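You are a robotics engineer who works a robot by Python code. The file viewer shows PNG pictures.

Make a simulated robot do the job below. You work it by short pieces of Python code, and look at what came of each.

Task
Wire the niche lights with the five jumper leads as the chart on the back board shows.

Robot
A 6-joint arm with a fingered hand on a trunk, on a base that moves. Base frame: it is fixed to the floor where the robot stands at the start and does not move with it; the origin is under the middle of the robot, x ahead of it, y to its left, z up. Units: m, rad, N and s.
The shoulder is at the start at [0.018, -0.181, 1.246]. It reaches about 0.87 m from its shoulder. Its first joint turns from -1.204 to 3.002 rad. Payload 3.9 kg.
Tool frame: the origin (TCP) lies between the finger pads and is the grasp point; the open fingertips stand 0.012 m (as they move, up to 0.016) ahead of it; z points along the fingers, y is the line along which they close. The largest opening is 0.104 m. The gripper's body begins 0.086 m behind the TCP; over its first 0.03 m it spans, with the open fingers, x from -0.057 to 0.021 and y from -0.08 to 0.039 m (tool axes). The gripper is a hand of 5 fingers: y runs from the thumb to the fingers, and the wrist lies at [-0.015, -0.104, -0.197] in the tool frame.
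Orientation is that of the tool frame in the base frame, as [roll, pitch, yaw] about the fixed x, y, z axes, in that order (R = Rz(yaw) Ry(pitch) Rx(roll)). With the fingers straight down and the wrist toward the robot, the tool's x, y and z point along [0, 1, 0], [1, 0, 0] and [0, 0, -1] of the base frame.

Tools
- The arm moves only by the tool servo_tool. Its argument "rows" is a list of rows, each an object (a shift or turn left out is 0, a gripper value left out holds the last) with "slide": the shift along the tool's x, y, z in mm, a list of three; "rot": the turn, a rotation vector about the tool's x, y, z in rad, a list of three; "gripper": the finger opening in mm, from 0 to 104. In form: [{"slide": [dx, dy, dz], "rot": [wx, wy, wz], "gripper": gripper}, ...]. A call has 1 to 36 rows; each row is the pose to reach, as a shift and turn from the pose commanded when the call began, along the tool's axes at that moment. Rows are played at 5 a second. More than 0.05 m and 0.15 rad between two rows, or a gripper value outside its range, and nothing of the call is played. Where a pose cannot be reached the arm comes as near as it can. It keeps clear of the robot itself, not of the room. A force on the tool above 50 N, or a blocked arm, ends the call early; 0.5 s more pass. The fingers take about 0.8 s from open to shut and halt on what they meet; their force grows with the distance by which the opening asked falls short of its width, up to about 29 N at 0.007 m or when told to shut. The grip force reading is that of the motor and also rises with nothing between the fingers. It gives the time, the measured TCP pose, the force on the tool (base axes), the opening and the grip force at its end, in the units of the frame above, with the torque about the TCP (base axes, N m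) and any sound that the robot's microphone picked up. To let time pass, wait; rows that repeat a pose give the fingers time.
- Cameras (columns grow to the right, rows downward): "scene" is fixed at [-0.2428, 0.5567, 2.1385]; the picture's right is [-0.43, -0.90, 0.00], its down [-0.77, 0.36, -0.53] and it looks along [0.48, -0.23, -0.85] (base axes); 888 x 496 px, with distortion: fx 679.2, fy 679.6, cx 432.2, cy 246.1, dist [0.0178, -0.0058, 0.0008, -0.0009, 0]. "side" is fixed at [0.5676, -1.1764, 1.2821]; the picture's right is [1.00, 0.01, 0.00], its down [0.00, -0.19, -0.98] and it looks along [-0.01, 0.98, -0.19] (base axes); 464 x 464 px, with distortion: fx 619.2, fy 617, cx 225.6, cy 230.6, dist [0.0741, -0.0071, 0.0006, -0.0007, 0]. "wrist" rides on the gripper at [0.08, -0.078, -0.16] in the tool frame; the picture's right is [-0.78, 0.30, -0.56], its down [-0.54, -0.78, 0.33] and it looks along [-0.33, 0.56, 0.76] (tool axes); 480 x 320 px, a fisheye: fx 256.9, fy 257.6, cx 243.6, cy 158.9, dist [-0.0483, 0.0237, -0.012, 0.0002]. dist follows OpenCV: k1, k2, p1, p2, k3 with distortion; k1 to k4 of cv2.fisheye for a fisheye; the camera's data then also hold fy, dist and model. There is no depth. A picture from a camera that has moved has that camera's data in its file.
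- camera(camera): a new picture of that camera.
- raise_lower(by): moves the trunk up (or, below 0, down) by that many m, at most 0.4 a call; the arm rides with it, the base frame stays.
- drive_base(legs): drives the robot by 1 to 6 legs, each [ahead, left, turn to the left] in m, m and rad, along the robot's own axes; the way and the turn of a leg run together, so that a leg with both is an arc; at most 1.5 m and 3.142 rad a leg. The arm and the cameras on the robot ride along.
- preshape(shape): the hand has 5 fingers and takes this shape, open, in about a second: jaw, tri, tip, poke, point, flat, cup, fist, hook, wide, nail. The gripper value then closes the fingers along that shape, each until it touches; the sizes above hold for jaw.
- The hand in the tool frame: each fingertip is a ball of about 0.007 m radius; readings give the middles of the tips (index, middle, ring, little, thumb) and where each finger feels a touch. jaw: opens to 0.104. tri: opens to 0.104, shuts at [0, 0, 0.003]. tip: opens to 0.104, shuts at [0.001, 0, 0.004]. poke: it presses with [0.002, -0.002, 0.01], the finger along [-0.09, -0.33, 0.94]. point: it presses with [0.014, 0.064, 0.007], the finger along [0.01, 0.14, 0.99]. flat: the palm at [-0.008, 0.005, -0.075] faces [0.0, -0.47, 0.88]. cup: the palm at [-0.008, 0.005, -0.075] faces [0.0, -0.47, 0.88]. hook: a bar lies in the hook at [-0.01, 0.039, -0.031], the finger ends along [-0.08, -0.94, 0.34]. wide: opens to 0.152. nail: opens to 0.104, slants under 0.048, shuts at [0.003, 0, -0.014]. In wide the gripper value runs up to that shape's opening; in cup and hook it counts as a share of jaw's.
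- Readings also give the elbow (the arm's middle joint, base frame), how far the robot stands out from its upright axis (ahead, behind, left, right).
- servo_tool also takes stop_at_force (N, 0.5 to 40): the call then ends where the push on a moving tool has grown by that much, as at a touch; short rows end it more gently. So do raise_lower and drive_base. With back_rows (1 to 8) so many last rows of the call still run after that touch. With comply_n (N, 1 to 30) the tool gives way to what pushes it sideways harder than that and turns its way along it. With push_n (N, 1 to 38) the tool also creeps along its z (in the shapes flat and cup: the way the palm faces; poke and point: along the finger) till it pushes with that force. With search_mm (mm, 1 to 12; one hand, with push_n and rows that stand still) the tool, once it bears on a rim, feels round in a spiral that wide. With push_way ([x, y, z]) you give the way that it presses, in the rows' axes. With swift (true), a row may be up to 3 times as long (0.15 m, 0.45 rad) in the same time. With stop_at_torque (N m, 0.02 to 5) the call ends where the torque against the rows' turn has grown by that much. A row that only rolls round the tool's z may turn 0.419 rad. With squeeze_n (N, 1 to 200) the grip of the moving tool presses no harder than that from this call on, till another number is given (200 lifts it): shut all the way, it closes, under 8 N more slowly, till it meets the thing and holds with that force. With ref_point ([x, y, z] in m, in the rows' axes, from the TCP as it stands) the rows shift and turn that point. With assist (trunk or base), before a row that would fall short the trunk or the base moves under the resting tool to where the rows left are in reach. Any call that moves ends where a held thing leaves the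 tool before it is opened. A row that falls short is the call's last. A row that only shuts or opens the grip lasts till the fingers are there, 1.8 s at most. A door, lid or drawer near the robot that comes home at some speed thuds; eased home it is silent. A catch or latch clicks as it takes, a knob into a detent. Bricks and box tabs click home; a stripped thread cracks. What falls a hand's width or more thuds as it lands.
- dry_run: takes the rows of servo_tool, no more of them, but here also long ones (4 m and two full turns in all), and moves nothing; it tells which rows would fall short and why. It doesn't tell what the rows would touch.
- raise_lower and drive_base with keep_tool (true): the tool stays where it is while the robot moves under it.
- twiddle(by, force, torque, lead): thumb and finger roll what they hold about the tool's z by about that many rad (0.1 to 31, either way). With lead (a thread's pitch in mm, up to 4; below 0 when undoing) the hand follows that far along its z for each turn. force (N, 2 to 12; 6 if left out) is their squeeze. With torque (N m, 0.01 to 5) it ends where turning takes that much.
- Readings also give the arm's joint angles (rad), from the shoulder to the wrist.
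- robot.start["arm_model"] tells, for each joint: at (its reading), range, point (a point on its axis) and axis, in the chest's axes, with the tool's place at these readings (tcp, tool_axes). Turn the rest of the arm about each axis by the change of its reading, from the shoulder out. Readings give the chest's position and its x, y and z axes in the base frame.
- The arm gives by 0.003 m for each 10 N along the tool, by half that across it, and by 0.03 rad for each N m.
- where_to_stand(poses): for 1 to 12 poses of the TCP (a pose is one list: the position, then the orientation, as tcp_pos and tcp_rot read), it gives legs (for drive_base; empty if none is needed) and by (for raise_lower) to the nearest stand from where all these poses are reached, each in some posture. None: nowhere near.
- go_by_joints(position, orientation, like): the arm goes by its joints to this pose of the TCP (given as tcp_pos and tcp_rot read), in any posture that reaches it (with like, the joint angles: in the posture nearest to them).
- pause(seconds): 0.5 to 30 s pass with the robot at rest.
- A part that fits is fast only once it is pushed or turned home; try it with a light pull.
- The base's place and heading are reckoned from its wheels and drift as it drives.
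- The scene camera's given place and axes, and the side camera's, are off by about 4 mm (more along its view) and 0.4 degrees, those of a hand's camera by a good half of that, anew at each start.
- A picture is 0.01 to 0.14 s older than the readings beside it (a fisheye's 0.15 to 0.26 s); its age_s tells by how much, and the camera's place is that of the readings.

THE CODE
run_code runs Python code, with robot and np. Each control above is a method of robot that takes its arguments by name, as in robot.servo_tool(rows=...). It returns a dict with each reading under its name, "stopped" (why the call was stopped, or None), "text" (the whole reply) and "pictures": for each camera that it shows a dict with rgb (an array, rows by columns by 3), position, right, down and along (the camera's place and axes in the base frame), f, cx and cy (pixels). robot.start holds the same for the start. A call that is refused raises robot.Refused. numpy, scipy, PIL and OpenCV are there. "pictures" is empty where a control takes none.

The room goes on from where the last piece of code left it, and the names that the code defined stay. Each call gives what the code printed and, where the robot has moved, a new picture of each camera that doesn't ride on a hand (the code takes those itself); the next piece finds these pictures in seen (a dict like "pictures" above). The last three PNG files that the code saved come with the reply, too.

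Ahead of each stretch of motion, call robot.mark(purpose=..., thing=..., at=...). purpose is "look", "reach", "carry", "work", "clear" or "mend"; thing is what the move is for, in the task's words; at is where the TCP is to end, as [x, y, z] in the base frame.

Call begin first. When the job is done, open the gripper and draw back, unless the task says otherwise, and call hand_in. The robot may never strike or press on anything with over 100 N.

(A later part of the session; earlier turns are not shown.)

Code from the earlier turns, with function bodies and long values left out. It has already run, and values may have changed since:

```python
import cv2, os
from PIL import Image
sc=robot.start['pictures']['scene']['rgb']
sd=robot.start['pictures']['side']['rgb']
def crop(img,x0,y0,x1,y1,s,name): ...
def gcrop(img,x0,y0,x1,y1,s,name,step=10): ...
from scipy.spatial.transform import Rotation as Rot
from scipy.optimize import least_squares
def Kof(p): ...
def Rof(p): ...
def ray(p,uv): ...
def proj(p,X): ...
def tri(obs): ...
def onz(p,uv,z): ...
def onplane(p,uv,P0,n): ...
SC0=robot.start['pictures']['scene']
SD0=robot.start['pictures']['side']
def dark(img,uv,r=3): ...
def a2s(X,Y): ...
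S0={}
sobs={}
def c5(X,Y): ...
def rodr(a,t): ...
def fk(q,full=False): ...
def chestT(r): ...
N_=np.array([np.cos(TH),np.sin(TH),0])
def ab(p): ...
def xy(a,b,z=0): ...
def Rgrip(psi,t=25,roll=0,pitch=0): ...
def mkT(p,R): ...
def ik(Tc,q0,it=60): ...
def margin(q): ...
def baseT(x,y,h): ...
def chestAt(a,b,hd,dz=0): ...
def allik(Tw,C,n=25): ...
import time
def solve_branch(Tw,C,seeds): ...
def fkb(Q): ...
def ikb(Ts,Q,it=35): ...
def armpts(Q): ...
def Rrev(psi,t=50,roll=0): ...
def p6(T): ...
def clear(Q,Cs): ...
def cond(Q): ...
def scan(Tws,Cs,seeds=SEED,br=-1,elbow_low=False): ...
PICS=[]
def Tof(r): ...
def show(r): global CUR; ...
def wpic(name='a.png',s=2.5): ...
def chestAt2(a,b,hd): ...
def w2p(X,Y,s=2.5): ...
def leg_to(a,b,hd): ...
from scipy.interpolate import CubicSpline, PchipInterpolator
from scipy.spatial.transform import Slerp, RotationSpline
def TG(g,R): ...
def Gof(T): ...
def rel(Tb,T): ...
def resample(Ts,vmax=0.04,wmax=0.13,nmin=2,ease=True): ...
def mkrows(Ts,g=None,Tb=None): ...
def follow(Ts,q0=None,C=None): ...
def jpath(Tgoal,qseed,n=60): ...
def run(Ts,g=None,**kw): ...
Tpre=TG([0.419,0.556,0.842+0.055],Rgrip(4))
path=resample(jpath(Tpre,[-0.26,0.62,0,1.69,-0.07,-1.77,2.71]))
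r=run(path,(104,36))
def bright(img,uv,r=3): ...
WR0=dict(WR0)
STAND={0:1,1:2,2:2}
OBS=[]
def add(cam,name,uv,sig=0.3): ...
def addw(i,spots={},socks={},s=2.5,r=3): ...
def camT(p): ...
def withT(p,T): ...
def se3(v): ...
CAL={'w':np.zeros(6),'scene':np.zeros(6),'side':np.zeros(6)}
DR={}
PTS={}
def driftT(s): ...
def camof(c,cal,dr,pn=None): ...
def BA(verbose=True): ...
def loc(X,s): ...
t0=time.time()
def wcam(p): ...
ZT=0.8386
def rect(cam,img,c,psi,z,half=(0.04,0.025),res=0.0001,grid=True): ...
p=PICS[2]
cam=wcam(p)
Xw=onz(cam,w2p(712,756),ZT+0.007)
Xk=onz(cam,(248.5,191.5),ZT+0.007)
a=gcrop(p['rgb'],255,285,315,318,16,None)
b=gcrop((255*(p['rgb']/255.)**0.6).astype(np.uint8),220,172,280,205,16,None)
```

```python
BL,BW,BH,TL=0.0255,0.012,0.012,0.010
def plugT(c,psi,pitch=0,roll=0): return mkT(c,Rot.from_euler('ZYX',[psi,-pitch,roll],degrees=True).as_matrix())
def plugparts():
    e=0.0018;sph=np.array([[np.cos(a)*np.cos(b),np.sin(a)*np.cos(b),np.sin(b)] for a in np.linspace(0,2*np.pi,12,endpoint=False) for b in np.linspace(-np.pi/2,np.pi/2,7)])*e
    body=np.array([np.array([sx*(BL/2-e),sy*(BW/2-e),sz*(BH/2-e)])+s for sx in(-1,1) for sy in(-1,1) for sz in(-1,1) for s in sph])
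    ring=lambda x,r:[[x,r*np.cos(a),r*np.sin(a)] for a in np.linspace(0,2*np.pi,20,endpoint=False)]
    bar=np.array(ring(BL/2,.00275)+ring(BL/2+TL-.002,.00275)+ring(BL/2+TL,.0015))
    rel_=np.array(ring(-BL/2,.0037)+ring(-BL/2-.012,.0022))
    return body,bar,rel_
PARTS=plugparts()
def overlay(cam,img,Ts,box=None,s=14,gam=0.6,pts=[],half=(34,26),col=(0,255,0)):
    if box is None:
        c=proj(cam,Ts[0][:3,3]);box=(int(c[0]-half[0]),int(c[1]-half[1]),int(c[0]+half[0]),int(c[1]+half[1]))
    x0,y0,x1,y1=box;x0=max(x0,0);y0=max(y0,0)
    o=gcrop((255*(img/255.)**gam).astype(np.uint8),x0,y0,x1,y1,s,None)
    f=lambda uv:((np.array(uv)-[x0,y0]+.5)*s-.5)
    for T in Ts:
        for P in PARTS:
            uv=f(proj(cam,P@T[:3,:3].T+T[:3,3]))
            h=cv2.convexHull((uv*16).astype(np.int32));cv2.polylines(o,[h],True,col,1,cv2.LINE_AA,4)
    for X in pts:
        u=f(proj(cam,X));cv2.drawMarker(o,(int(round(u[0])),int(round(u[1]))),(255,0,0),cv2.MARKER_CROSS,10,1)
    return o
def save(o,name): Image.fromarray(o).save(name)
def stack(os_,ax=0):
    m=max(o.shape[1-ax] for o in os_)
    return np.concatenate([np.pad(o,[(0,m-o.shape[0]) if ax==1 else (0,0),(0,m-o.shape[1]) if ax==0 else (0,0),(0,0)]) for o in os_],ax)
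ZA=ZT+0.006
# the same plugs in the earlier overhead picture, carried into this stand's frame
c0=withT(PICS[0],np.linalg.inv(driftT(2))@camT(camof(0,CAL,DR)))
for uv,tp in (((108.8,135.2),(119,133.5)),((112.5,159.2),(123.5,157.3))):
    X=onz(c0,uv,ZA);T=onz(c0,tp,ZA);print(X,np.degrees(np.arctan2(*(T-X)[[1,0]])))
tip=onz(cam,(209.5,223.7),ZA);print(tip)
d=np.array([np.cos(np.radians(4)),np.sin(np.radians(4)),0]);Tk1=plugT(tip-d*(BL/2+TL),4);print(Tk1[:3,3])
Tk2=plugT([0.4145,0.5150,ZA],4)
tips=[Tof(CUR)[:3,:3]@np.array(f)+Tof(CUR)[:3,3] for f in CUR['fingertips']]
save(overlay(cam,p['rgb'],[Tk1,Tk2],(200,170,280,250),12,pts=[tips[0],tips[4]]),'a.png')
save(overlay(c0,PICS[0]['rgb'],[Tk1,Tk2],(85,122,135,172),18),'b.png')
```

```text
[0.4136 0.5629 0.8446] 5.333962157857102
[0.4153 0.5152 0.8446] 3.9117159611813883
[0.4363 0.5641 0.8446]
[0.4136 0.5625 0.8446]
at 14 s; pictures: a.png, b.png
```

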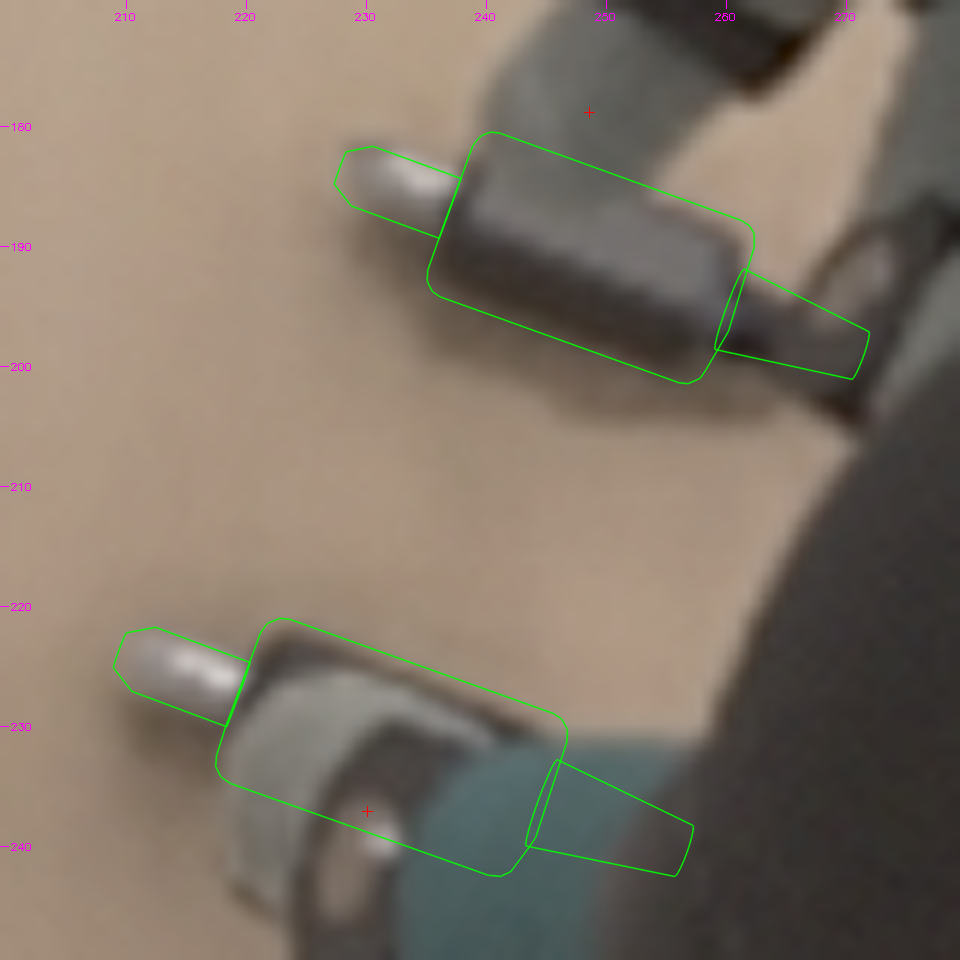

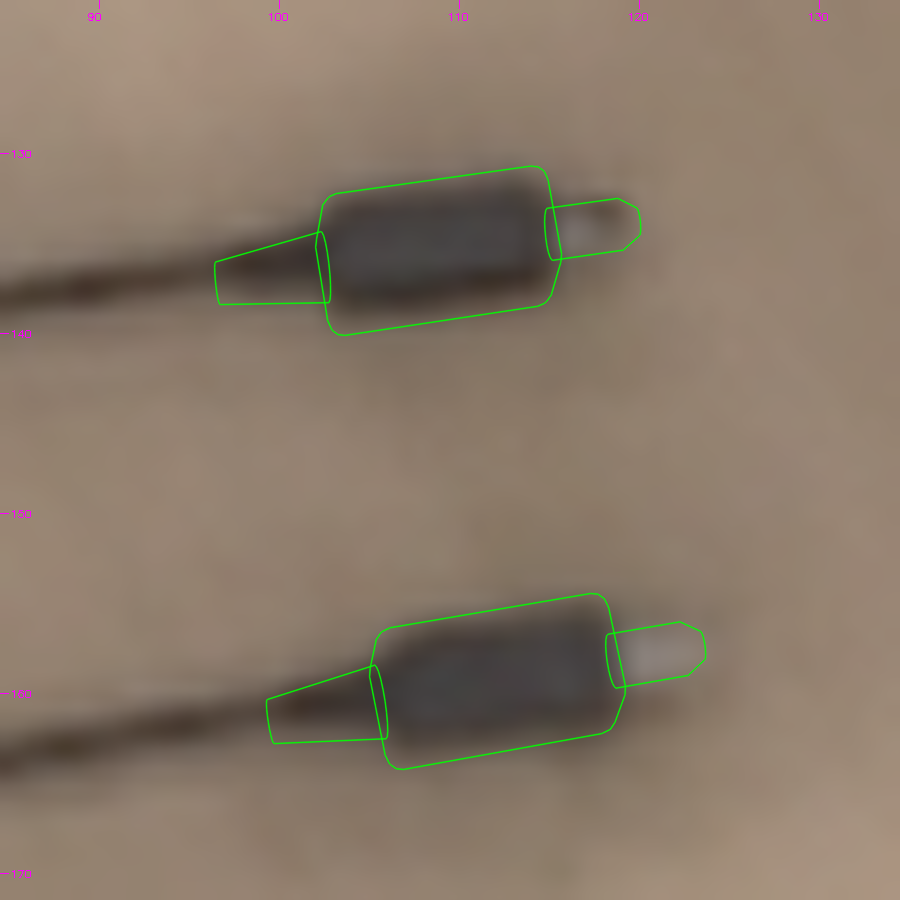

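```python
BL,BW,BH,TL=0.025,0.011,0.011,0.010;PARTS=plugparts()
def lin(Ta,Tb,n=20):
    sl=Slerp([0,1],Rot.from_matrix([Ta[:3,:3],Tb[:3,:3]]))
    return [mkT(Ta[:3,3]*(1-f)+Tb[:3,3]*f,sl(f).as_matrix()) for f in np.linspace(0,1,n)]
def tipsw(r=None):
    r=CUR if r is None else r;T=Tof(r);return np.array(r['fingertips'])@T[:3,:3].T+T[:3,3]
GT=np.array([0.0003,-0.0006,0.0037])
g=np.array([0.4137,0.5626,0]);R=Rgrip(3.5)
path=[TG(g*f+Gof(Tof(CUR))*[1,1,0]*(1-f)+[0,0,z],R) for f,z in ((0.45,0.888),(0.85,0.875),(1,0.863),(1,0.855),(1,0.851),(1,0.848),(1,0.846),(1,0.844),(1,0.842))]
follow(path)
robot.mark(purpose="reach",thing="black lead's first plug",at=[float(x) for x in path[-2][:3,3]])
r=run(path,(30,30),stop_at_force=2.5);print(r['text']);print(tipsw())
p=wpic();cam=wcam(p)
save(overlay(cam,p['rgb'],[plugT([0.4137,0.5626,ZT+.0055],4)],s=12,pts=tipsw()[[0,4]],half=(45,40)),'b.png')
```

```text
follow: err 0.0 margin 0.12 cond 0.061 self 0.085 room 0.084 maxstep 0.05 q_end [-0.25  0.59  0.    1.71 -0.11 -1.77  2.65]
t 17.2 stop stopped in row 7: the force on the tool changed by as much as was asked; the commanded pose now lies on the row's line, as far along as the tool got | abz [0.6117 0.3354 0.8524] F abz [ 0.2 -0.3  1.8] open 0.0307 gf 0.0 
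   q [-0.262, 0.606, 0.0, 1.754, -0.101, -1.796, 2.656] base [-0.1798, 0.6773, 0.933]
    ['touch: [[-0.005, 0.0233, 0.0116], -, -, -, [-0.0047, -0.0239, 0.0103]]', "joints allow a turn about the tool's z of: [0.349, -2.094]", "stopped in row 7: the force on the tool changed by as much as was asked; the commanded pose now lies on the row's line, as far along as the tool got"]
   end err mm [0.9 0.3 7.2] deg [ 0.33  0.15 -0.26]
time_s: 17.2
tcp_pos: [0.4126, 0.5625, 0.8524]
tcp_rot: [-3.138, -0.439, 0.066]
wrist_force: [0.3, -0.2, 1.8]
wrist_torque: [-0.01, 0.0, 0.01]
opening: 0.0307
gripper_force: 0.0
shape: tip
fingertips: [[0.0004, 0.0227, 0.0039], [-0.0092, -0.0035, -0.0464], [-0.0246, -0.0078, -0.0551], [-0.0367, -0.0083, -0.0617], [-0.0002, -0.023, 0.0033]]
touch: [[-0.005, 0.0233, 0.0116], -, -, -, [-0.0047, -0.0239, 0.0103]]
joint angles: [-0.262, 0.606, 0.0, 1.754, -0.101, -1.796, 2.656]
elbow: [0.0972, 0.4347, 1.048]
joints allow a turn about the tool's z of: [0.349, -2.094]
trunk travel left (down, up): [-0.42, 0.037]
robot x, y, heading: [-0.1798, 0.6773, 0.933]
stands out: [0.323, 0.325, 0.284, 0.576]
chest position: [-0.1967, 0.6507, 1.3168]
chest axes: [[0.5915, 0.8063, -0.004], [-0.8063, 0.5915, 0.0033], [0.005, 0.0013, 1.0]]
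stopped in row 7: the force on the tool changed by as much as was asked; the commanded pose now lies on the row's line, as far along as the tool got
[[0.4161 0.54   0.849 ]
 [0.3844 0.564  0.8905]
 [0.3665 0.5671 0.8918]
 [0.3527 0.5666 0.8927]
 [0.4123 0.5855 0.8494]]
pic 3
at 17 s; pictures: scene, side, a.png, b.png
```

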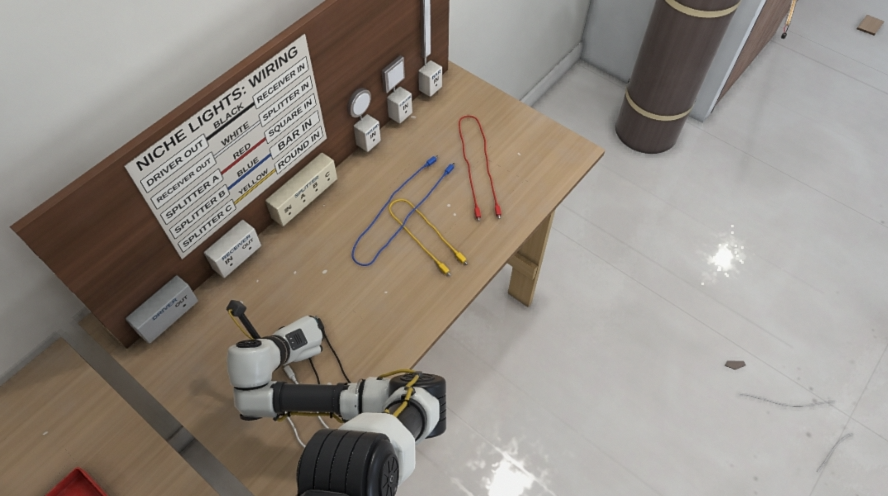

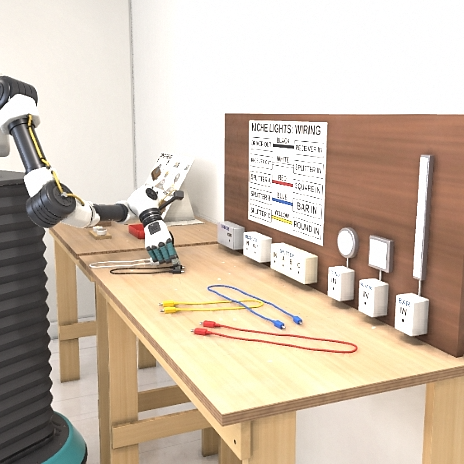

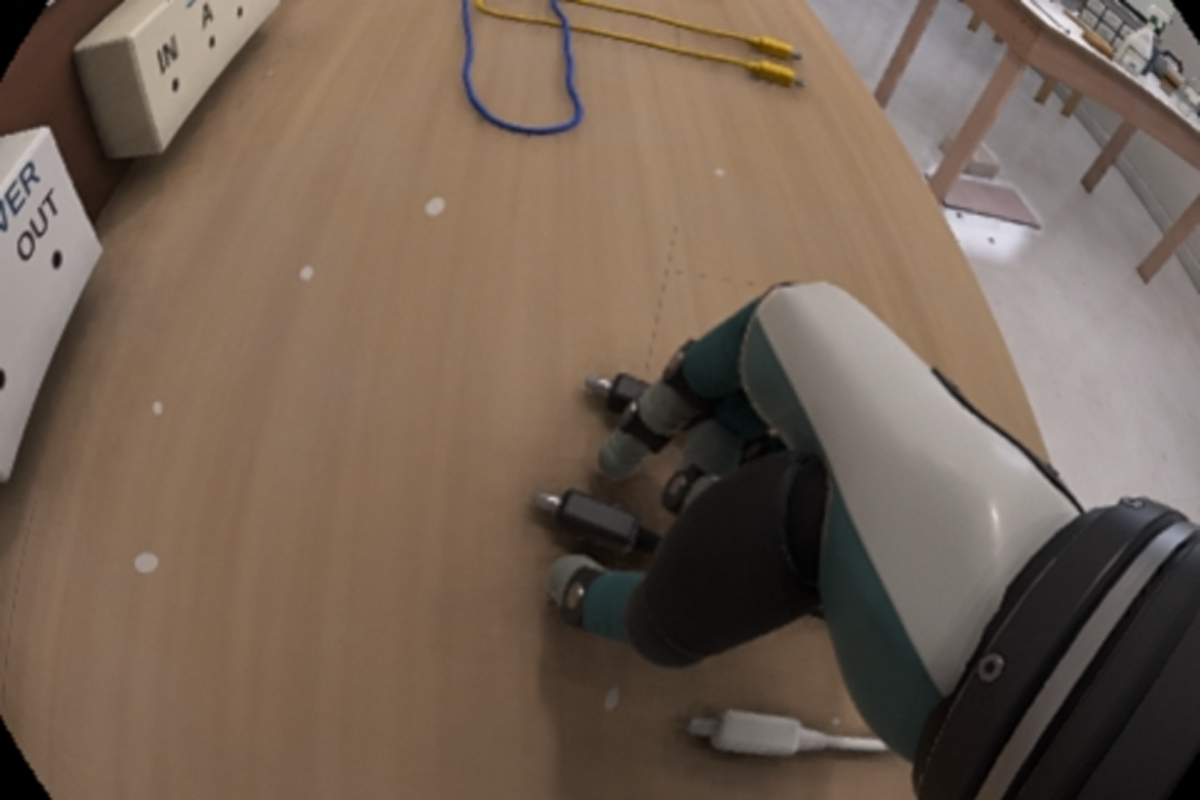

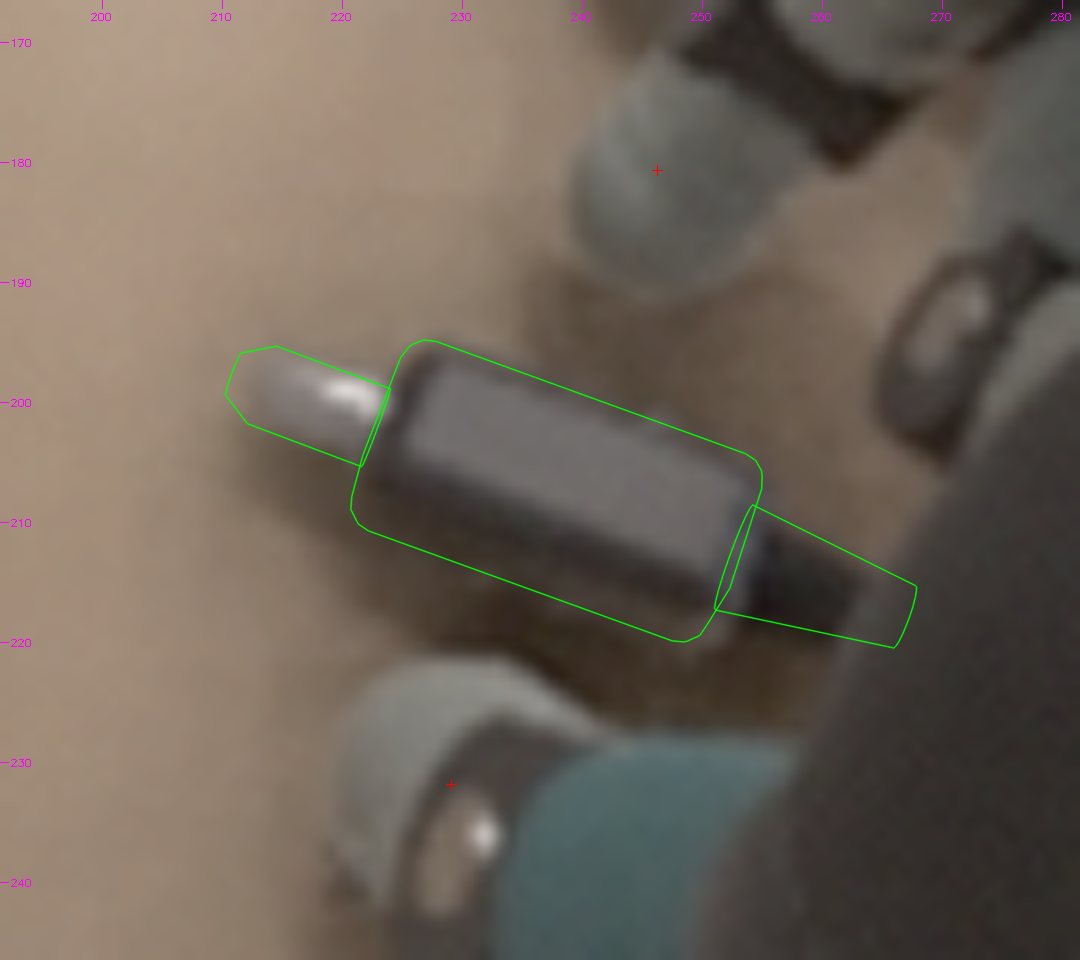

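```python
r=show(robot.servo_tool(rows=[{'gripper':0}]));print(r['fingertips'],r['tcp_pos'],r['tcp_rot'])
p=wpic(None);cam=wcam(p)
save(overlay(cam,p['rgb'],[plugT([0.4130,0.5626,ZT+.0055],4)],s=12,pts=tipsw()[[0,4]],half=(45,40)),'b.png')
```

```text
t 17.9 stop None | abz [0.6119 0.3354 0.8526] F abz [-0.   2.3  1.8] open 0.0164 gf 0.0 
   q [-0.26, 0.606, 0.0, 1.754, -0.101, -1.796, 2.656] base [-0.1798, 0.6773, 0.933]
    ['mean force: [-0.46, 0.11, 1.65]', 'touch: [-, -, -, -, [-0.0058, -0.0175, 0.0115]]', "joints allow a turn about the tool's z of: [0.349, -2.094]"]
[[-0.0008, 0.0141, 0.0038], [-0.0092, -0.0035, -0.0464], [-0.0246, -0.0078, -0.0551], [-0.0367, -0.0083, -0.0617], [0.001, -0.0166, 0.0035]] [0.4128, 0.5626, 0.8526] [-3.14, -0.439, 0.067]
pic 4
at 18 s; pictures: scene, side, b.png
```

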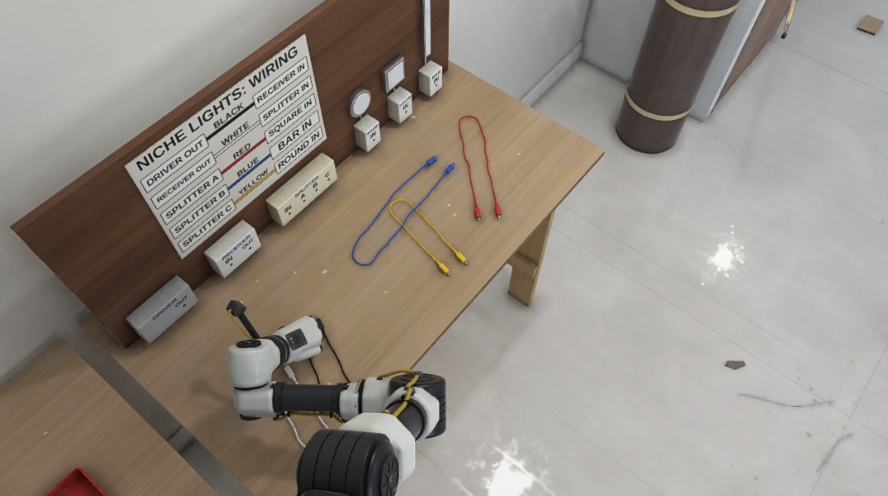

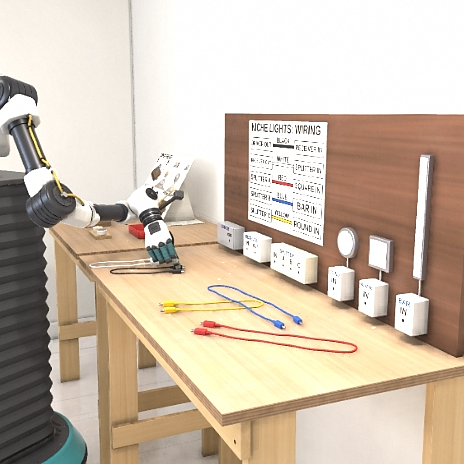

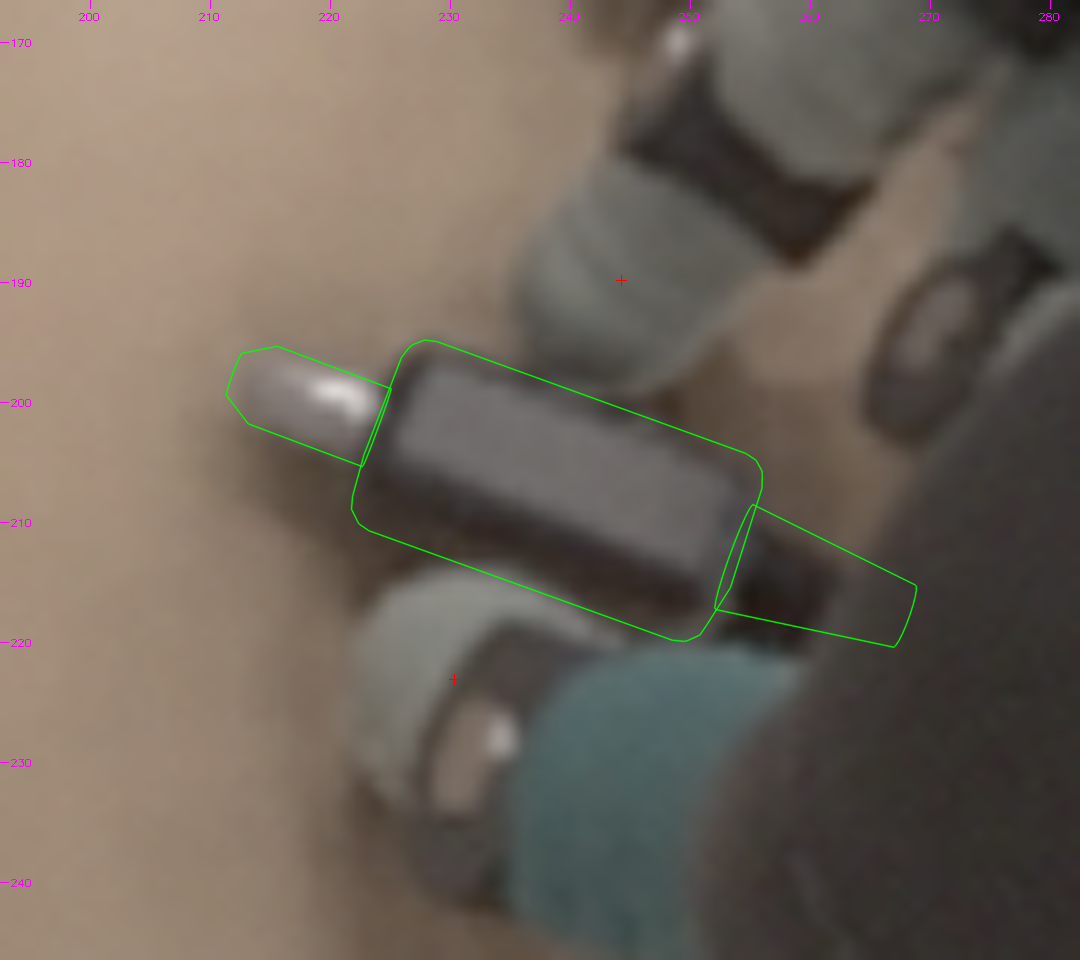

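```python
r=show(robot.pause(seconds=0.5));print(r['fingertips'],r['tcp_pos'],r['tcp_rot'])
p=wpic(None);cam=wcam(p)
save(overlay(cam,p['rgb'],[plugT([0.4130,0.5626,ZT+.0055],4)],s=12,pts=tipsw()[[0,4]],half=(45,40)),'b.png')
```

```text
t 18.6 stop None | abz [0.6106 0.3349 0.8531] F abz [ 0.4 -0.5 -0.5] open 0.0092 gf 16.3 
   q [-0.264, 0.609, 0.0, 1.752, -0.098, -1.794, 2.658] base [-0.1798, 0.6773, 0.933]
    ['mean force: [-0.41, 0.27, 1.68]', 'touch: [[0.0009, 0.0049, 0.0032], -, -, -, [-0.0008, -0.0082, 0.0029]]']
[[0.0007, 0.008, 0.0046], [-0.0086, -0.0042, -0.0491], [-0.0248, -0.0071, -0.0578], [-0.0361, -0.0075, -0.0642], [0.0012, -0.012, 0.0022]] [0.4118, 0.5616, 0.8531] [-3.136, -0.436, 0.065]
pic 5
at 19 s; pictures: scene, side, b.png
```

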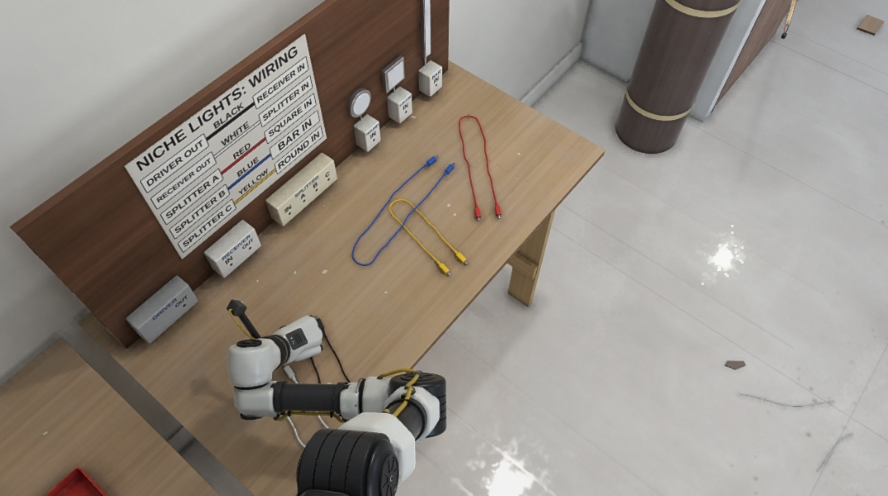

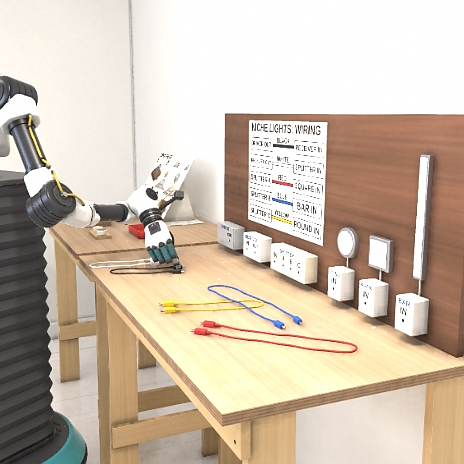

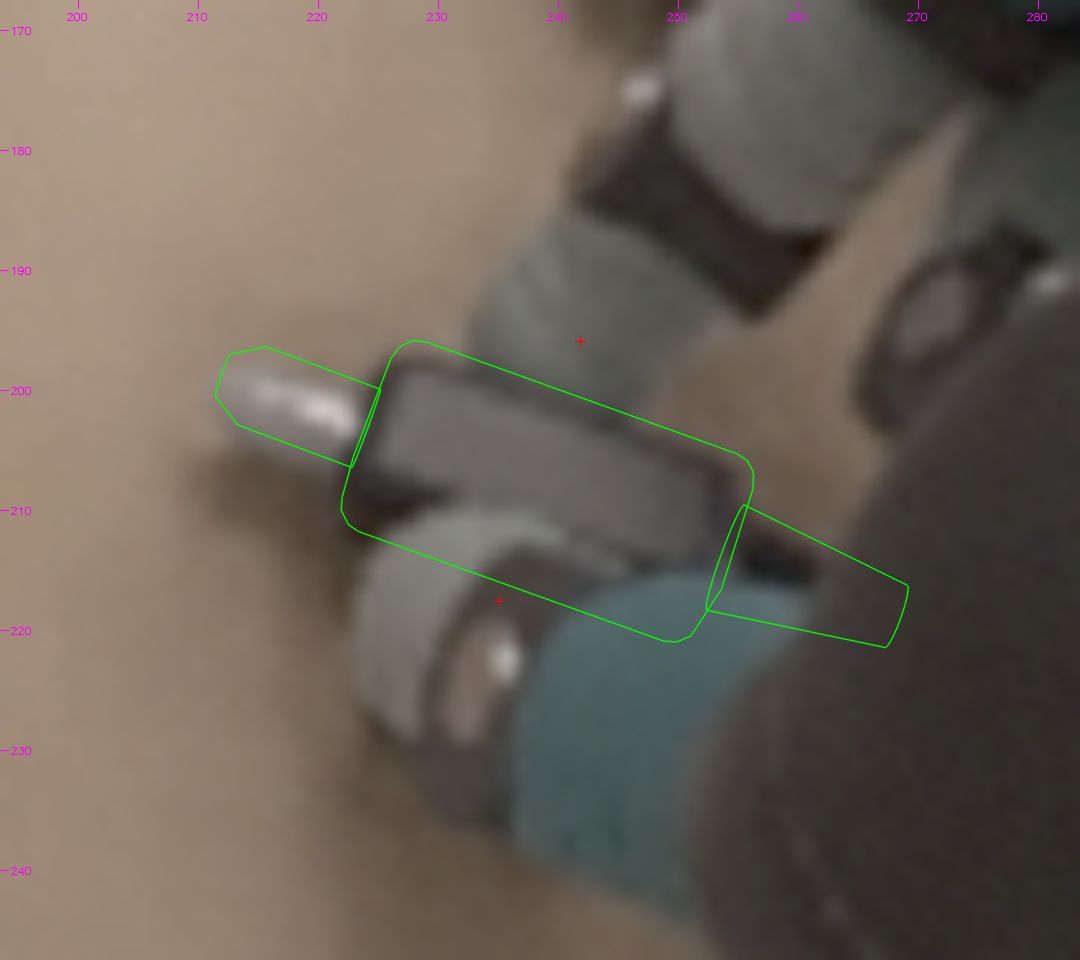

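```python
def autoadd(i,stand,names=None,dbg=True,tol=3.0):
    STAND[i]=stand;p=PICS[i];DR.setdefault(stand,DR[stand-1].copy())
    c=camof(i,CAL,DR);got=[]
    for n,X in PTS.items():
        if names is not None and n not in names: continue
        u=proj(c,X);dist=np.linalg.norm(X-c['position'])
        r_=int(np.clip(0.0045/dist*257+1.5,3,7))
        if not(r_+2<u[0]<478-r_ and r_+2<u[1]<318-r_): continue
        f=bright if n[0]=='s' else dark
        v=f(p['rgb'],u,r_);v=f(p['rgb'],v,r_)
        add(i,n,v);got.append((n,(v-u).round(1)))
    print(i,got)
for i in (3,5): autoadd(i,2,['s1','s2','s3','s4','s5','s6','RO','SI','A','B'])
for p in PICS[2:]:
    D=np.linalg.inv(p['T'])@camT(p);print(p['position'],D[:3,3],Rot.from_matrix(D[:3,:3]).as_rotvec())
s_=BA()
print(s_.x[24:24+30].reshape(-1,6)*1000)
for k in S0: print(k,ab(loc(PTS[k],2)))
```

```text
3 [('A', array([-0.1, -0.2])), ('RO', array([-0.3, -0.1])), ('SI', array([-0.1, -0.1])), ('s1', array([ 0. , -0.1])), ('s2', array([-0.1, -0.2])), ('s3', array([-0.4,  0.2])), ('s4', array([-0.1,  0.4])), ('s5', array([0.4, 1.2])), ('s6', array([ 0.2, -0.1]))]
5 [('A', array([ 0.1, -0.3])), ('RO', array([-0.3, -0.3])), ('SI', array([ 0. , -0.3])), ('s1', array([0.1, 0. ])), ('s2', array([-0.1, -0.1])), ('s3', array([-0.4,  0.1])), ('s4', array([-0.3,  0.3])), ('s5', array([0.5, 0.7])), ('s6', array([0.3, 0.5]))]
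[0.4166 0.6349 1.0798] [ 0.081  -0.0775 -0.1581] [-0.6741  0.6713  2.5058]
[0.4121 0.6401 1.0314] [ 0.0803 -0.078  -0.1598] [-0.6761  0.6723  2.5058]
[0.4121 0.6404 1.0316] [ 0.0802 -0.0779 -0.16  ] [-0.6756  0.6694  2.5075]
[0.4126 0.6393 1.0313] [ 0.0806 -0.0784 -0.1586] [-0.6723  0.6745  2.5088]
scene rms 0.06 []
side rms 0.15 []
0 rms 0.1 []
1 rms 0.06 []
2 rms 0.07 []
w0 rms 0.01 []
3 rms 0.11 []
5 rms 0.09 []
{'w': array([-0.0019,  0.0011, -0.0005, -0.0001, -0.0007, -0.0013]), 'scene': array([ 0.0021, -0.0001, -0.0076, -0.0009,  0.0052,  0.013 ]), 'side': array([ 0.0002, -0.0012,  0.0057,  0.0025, -0.0006, -0.0053])} {1: array([ 0.0055, -0.0108,  0.004 ]), 2: array([ 0.007 , -0.019 ,  0.0062])}
table z 0.8395 socket z 0.8843
[[-0.0106  0.0078  0.0158 -0.2296 -0.1371 -0.1265]
 [-0.0127  0.0228 -0.0076 -0.1961 -0.0713  0.0856]
 [ 0.1084  0.1091 -0.3233  0.0039 -0.06    0.285 ]
 [-0.0302 -0.1056  0.1955 -0.0787 -0.0476  0.0978]
 [-0.0968 -0.0008  0.082   0.4392  0.2393 -0.5154]]
DO [0.8262 0.4448 0.8844]
RI [0.824  0.3175 0.8844]
RO [0.8231 0.2636 0.8844]
SI [0.8211 0.1439 0.8844]
A [0.8203 0.0981 0.8843]
B [0.8196 0.0583 0.8843]
C [0.819  0.0183 0.8843]
ROUND [ 0.8163 -0.1385  0.8843]
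SQUARE [ 0.8143 -0.2581  0.8843]
BAR [ 0.8123 -0.3777  0.8844]
at 19 s; pictures: none, as the robot has not moved
```

```python
ZT=0.8395;ZA=ZT+0.0055
DNOM=mkT([0.0805,-0.0778,-0.1593],Rot.from_rotvec([-0.674,0.672,2.507]).as_matrix())
def Test(p):  # tool pose from the reading and the camera's place together
    A=p['T'];B=camT(p)@np.linalg.inv(DNOM)
    Rm=Rot.from_matrix([A[:3,:3],B[:3,:3]]).mean().as_matrix()
    return mkT((A[:3,3]+B[:3,3])/2,Rm)
def smooth(keys,n=80):
    P=np.array([T[:3,3] for T in keys]);Rs=Rot.from_matrix([T[:3,:3] for T in keys])
    s=np.r_[0,np.cumsum(np.linalg.norm(np.diff(P,axis=0),axis=1)+0.1*(Rs[:-1].inv()*Rs[1:]).magnitude()+1e-6)]
    u=np.linspace(0,s[-1],n);pp=PchipInterpolator(s,P)(u);rr=Slerp(s,Rs)(np.clip(u,0,s[-1])).as_matrix()
    return [mkT(a,b) for a,b in zip(pp,rr)]
def sock(k,stand):
    X=loc(PTS[k],stand);v=loc(PTS['DO'],stand)-loc(PTS['BAR'],stand)
    return X,np.degrees(np.arctan2(v[1],v[0]))-90
def dirv(psi): return np.array([np.cos(np.radians(psi)),np.sin(np.radians(psi)),0])
def pre(k,stand,gap,dz=0):
    X,psi=sock(k,stand);return plugT(X-dirv(psi)*(gap+BL/2+TL)+[0,0,dz],psi)
p=PICS[5];cam=wcam(p)
tip=onz(cam,(211.0,200.7),ZA);print(tip)
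Tp=plugT(tip-dirv(4)*(BL/2+TL),4)
save(overlay(cam,p['rgb'],[Tp],s=12,half=(45,40)),'b.png')
HAND=np.linalg.inv(Test(p))@Tp;print(HAND)
Tn=Tof(CUR);Tend=pre('DO',2,0.04)@np.linalg.inv(HAND)
k1=Tn.copy();k1[2,3]+=0.03;k1[:3,3]+=0.005*N_
k2=lin(Tn,Tend,11)[5];k2[2,3]=Tend[2,3]+0.012
path=resample(smooth([Tn,k1,k2,Tend]),vmax=0.025)
follow(path)
robot.mark(purpose="carry",thing="black lead's plug to DRIVER OUT",at=[float(x) for x in (pre('DO',2,0)@np.linalg.inv(HAND))[:3,3]])
r=run(path);print(r['fingertips'])
p=wpic();cam=wcam(p)
save(overlay(cam,p['rgb'],[Test(p)@HAND],(150,160,270,240),9,pts=[sock('DO',2)[0]]),'c.png')
```

```text
[0.4356 0.5665 0.845 ]
[[ 0.906  -0.0049  0.4233 -0.0021]
 [-0.0032 -1.     -0.0046 -0.003 ]
 [ 0.4233  0.0028 -0.906   0.0077]
 [ 0.      0.      0.      1.    ]]
follow: err 0.0 margin 0.15 cond 0.066 self 0.053 room 0.105 maxstep 0.09 q_end [ 0.25  0.4   0.    1.37 -0.37 -1.57  2.14]
t 22.0 stop None | abz [0.765  0.4401 0.89  ] F abz [ 0.5 -0.4 -0.7] open 0.008 gf 13.1 
   q [0.258, 0.393, 0.0, 1.377, -0.379, -1.587, 2.133] base [-0.1798, 0.6773, 0.933]
    ['touch: [[0.0012, 0.0046, 0.0039], -, -, -, [0.0005, -0.006, 0.0028]]', "joints allow a turn about the tool's z of: [1.047, -2.094]"]
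   end err mm [ 2.6 -2.8 -2.2] deg [-0.3  -0.46  0.21]
[[0.0018, 0.0087, 0.004], [-0.008, -0.0018, -0.0578], [-0.0242, -0.0042, -0.0672], [-0.0363, -0.0063, -0.0703], [0.0012, -0.012, 0.0022]]
pic 6
at 22 s; pictures: scene, side, b.png, a.png, c.png
```

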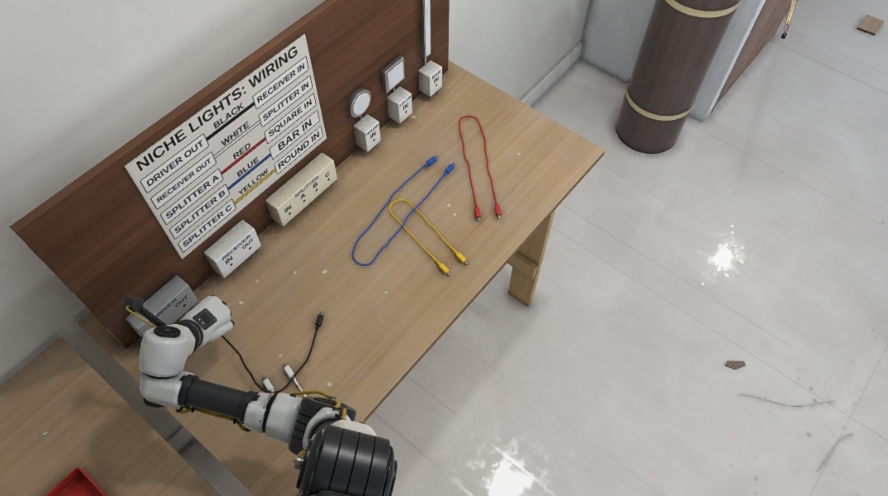

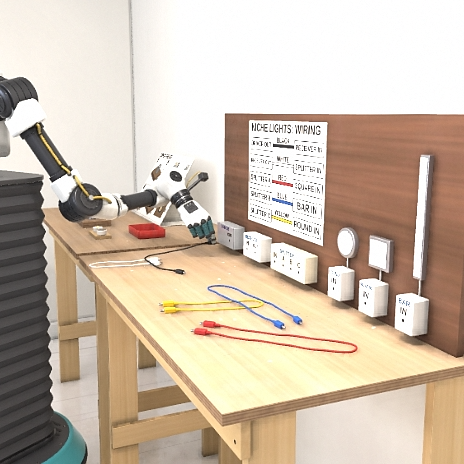

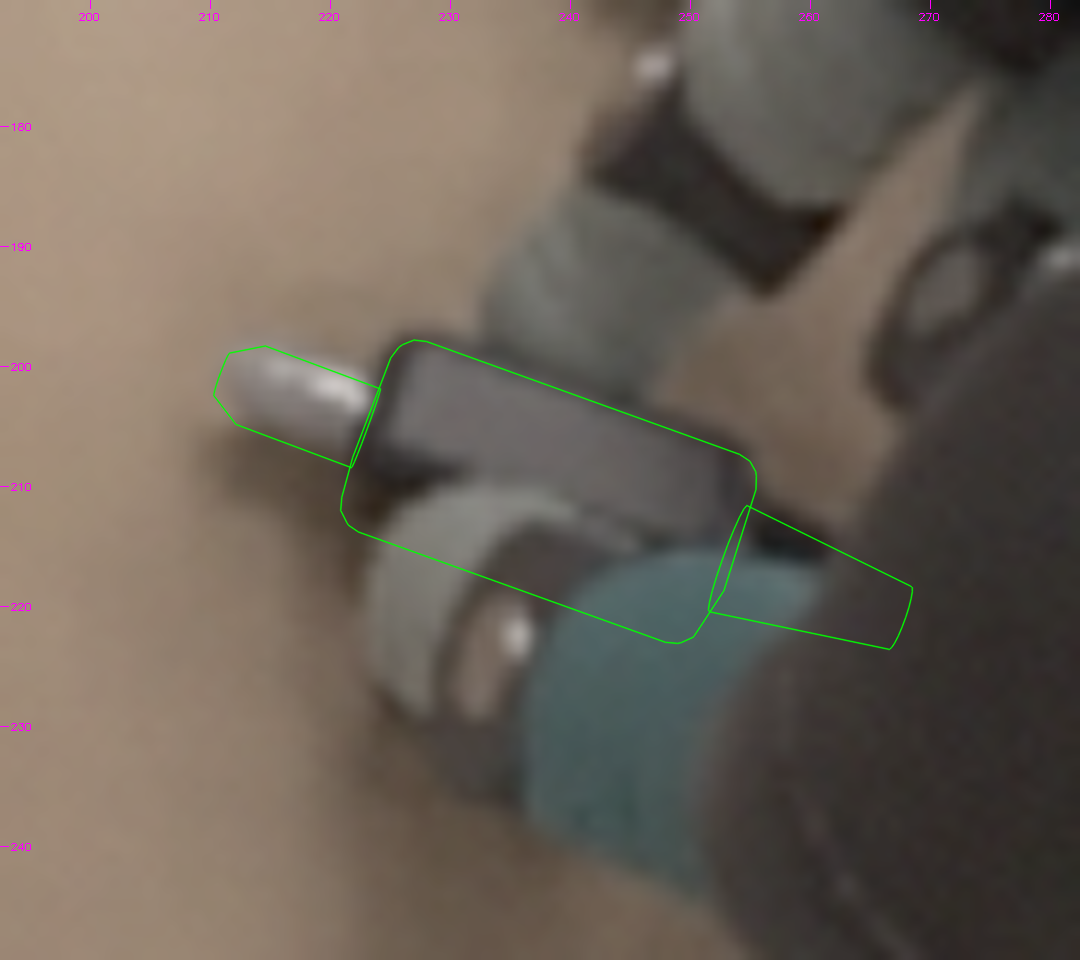

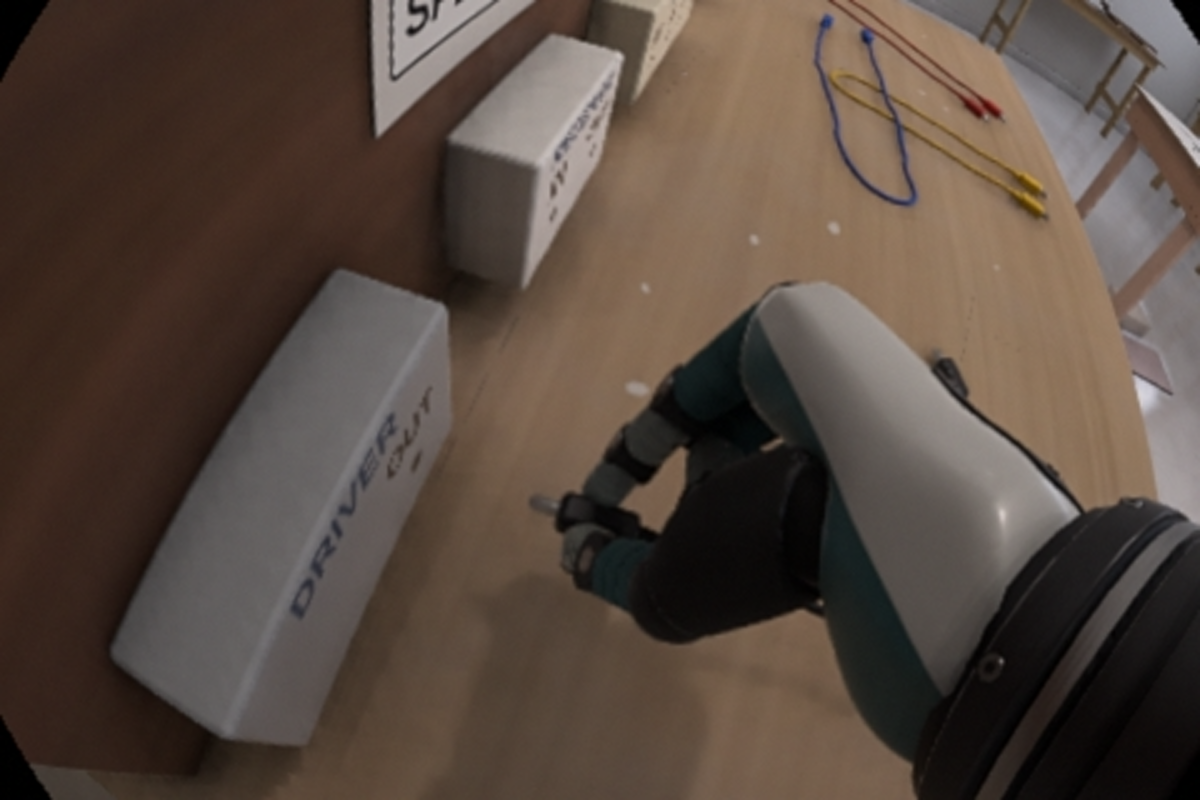

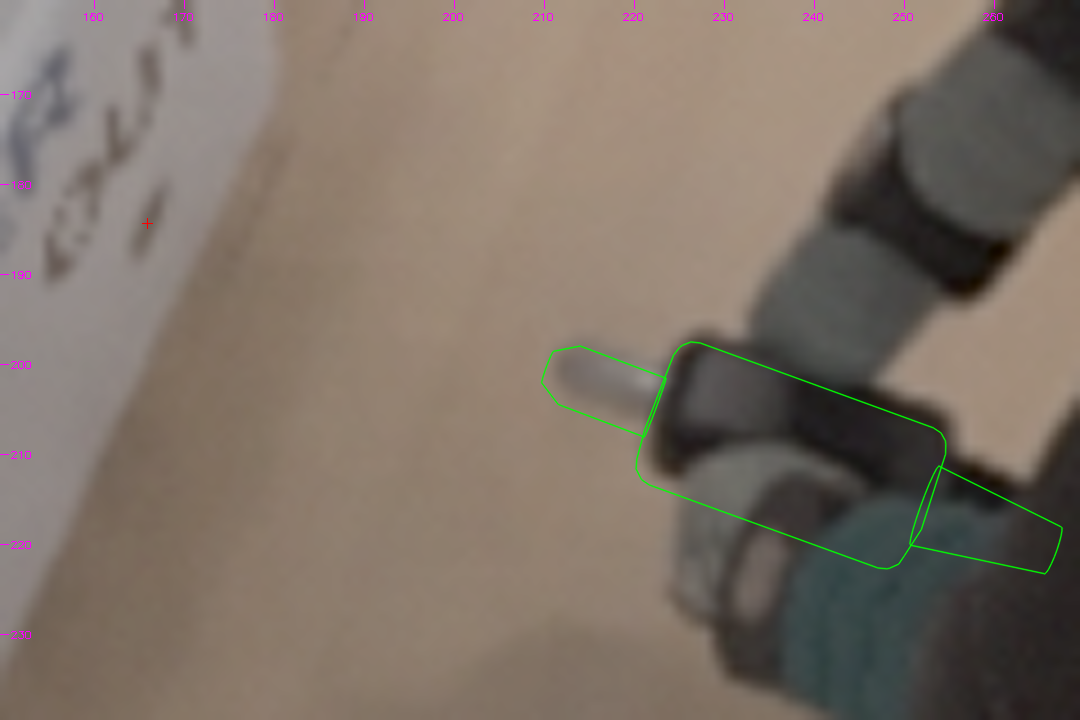

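```python
def adj(T,dx=0,dy=0,dz=0,yaw=0,pitch=0,roll=0):
    return T@plugT(np.array([dx,dy,dz])/1000,yaw,pitch,roll)
p=PICS[6];cam=wcam(p)
Tp=adj(Test(p)@HAND,-0.3,-1.2,0,1.3)
o1=overlay(cam,p['rgb'],[Tp],(203,185,268,225),16,gam=0.7)
g=p['rgb'].astype(float);rb=np.clip((g[...,0]-g[...,2])/(g.sum(2)+1)*1500,0,255).astype(np.uint8)
o2=overlay(cam,np.dstack([rb]*3),[Tp],(203,185,268,225),16,gam=1)
save(stack([o1,o2]),'a.png')
s_=seen['side'];cs=camof('side',CAL,DR)
Tw=driftT(2)@Tp
save(overlay(cs,s_['rgb'],[Tw],s=18,gam=1.3,half=(28,20),pts=[PTS['DO']]),'b.png')
save(overlay(camof('scene',CAL,DR),seen['scene']['rgb'],[Tw],(160,280,340,410),6,gam=.8),'c.png')
```

```text
at 22 s; pictures: a.png, b.png, c.png
```

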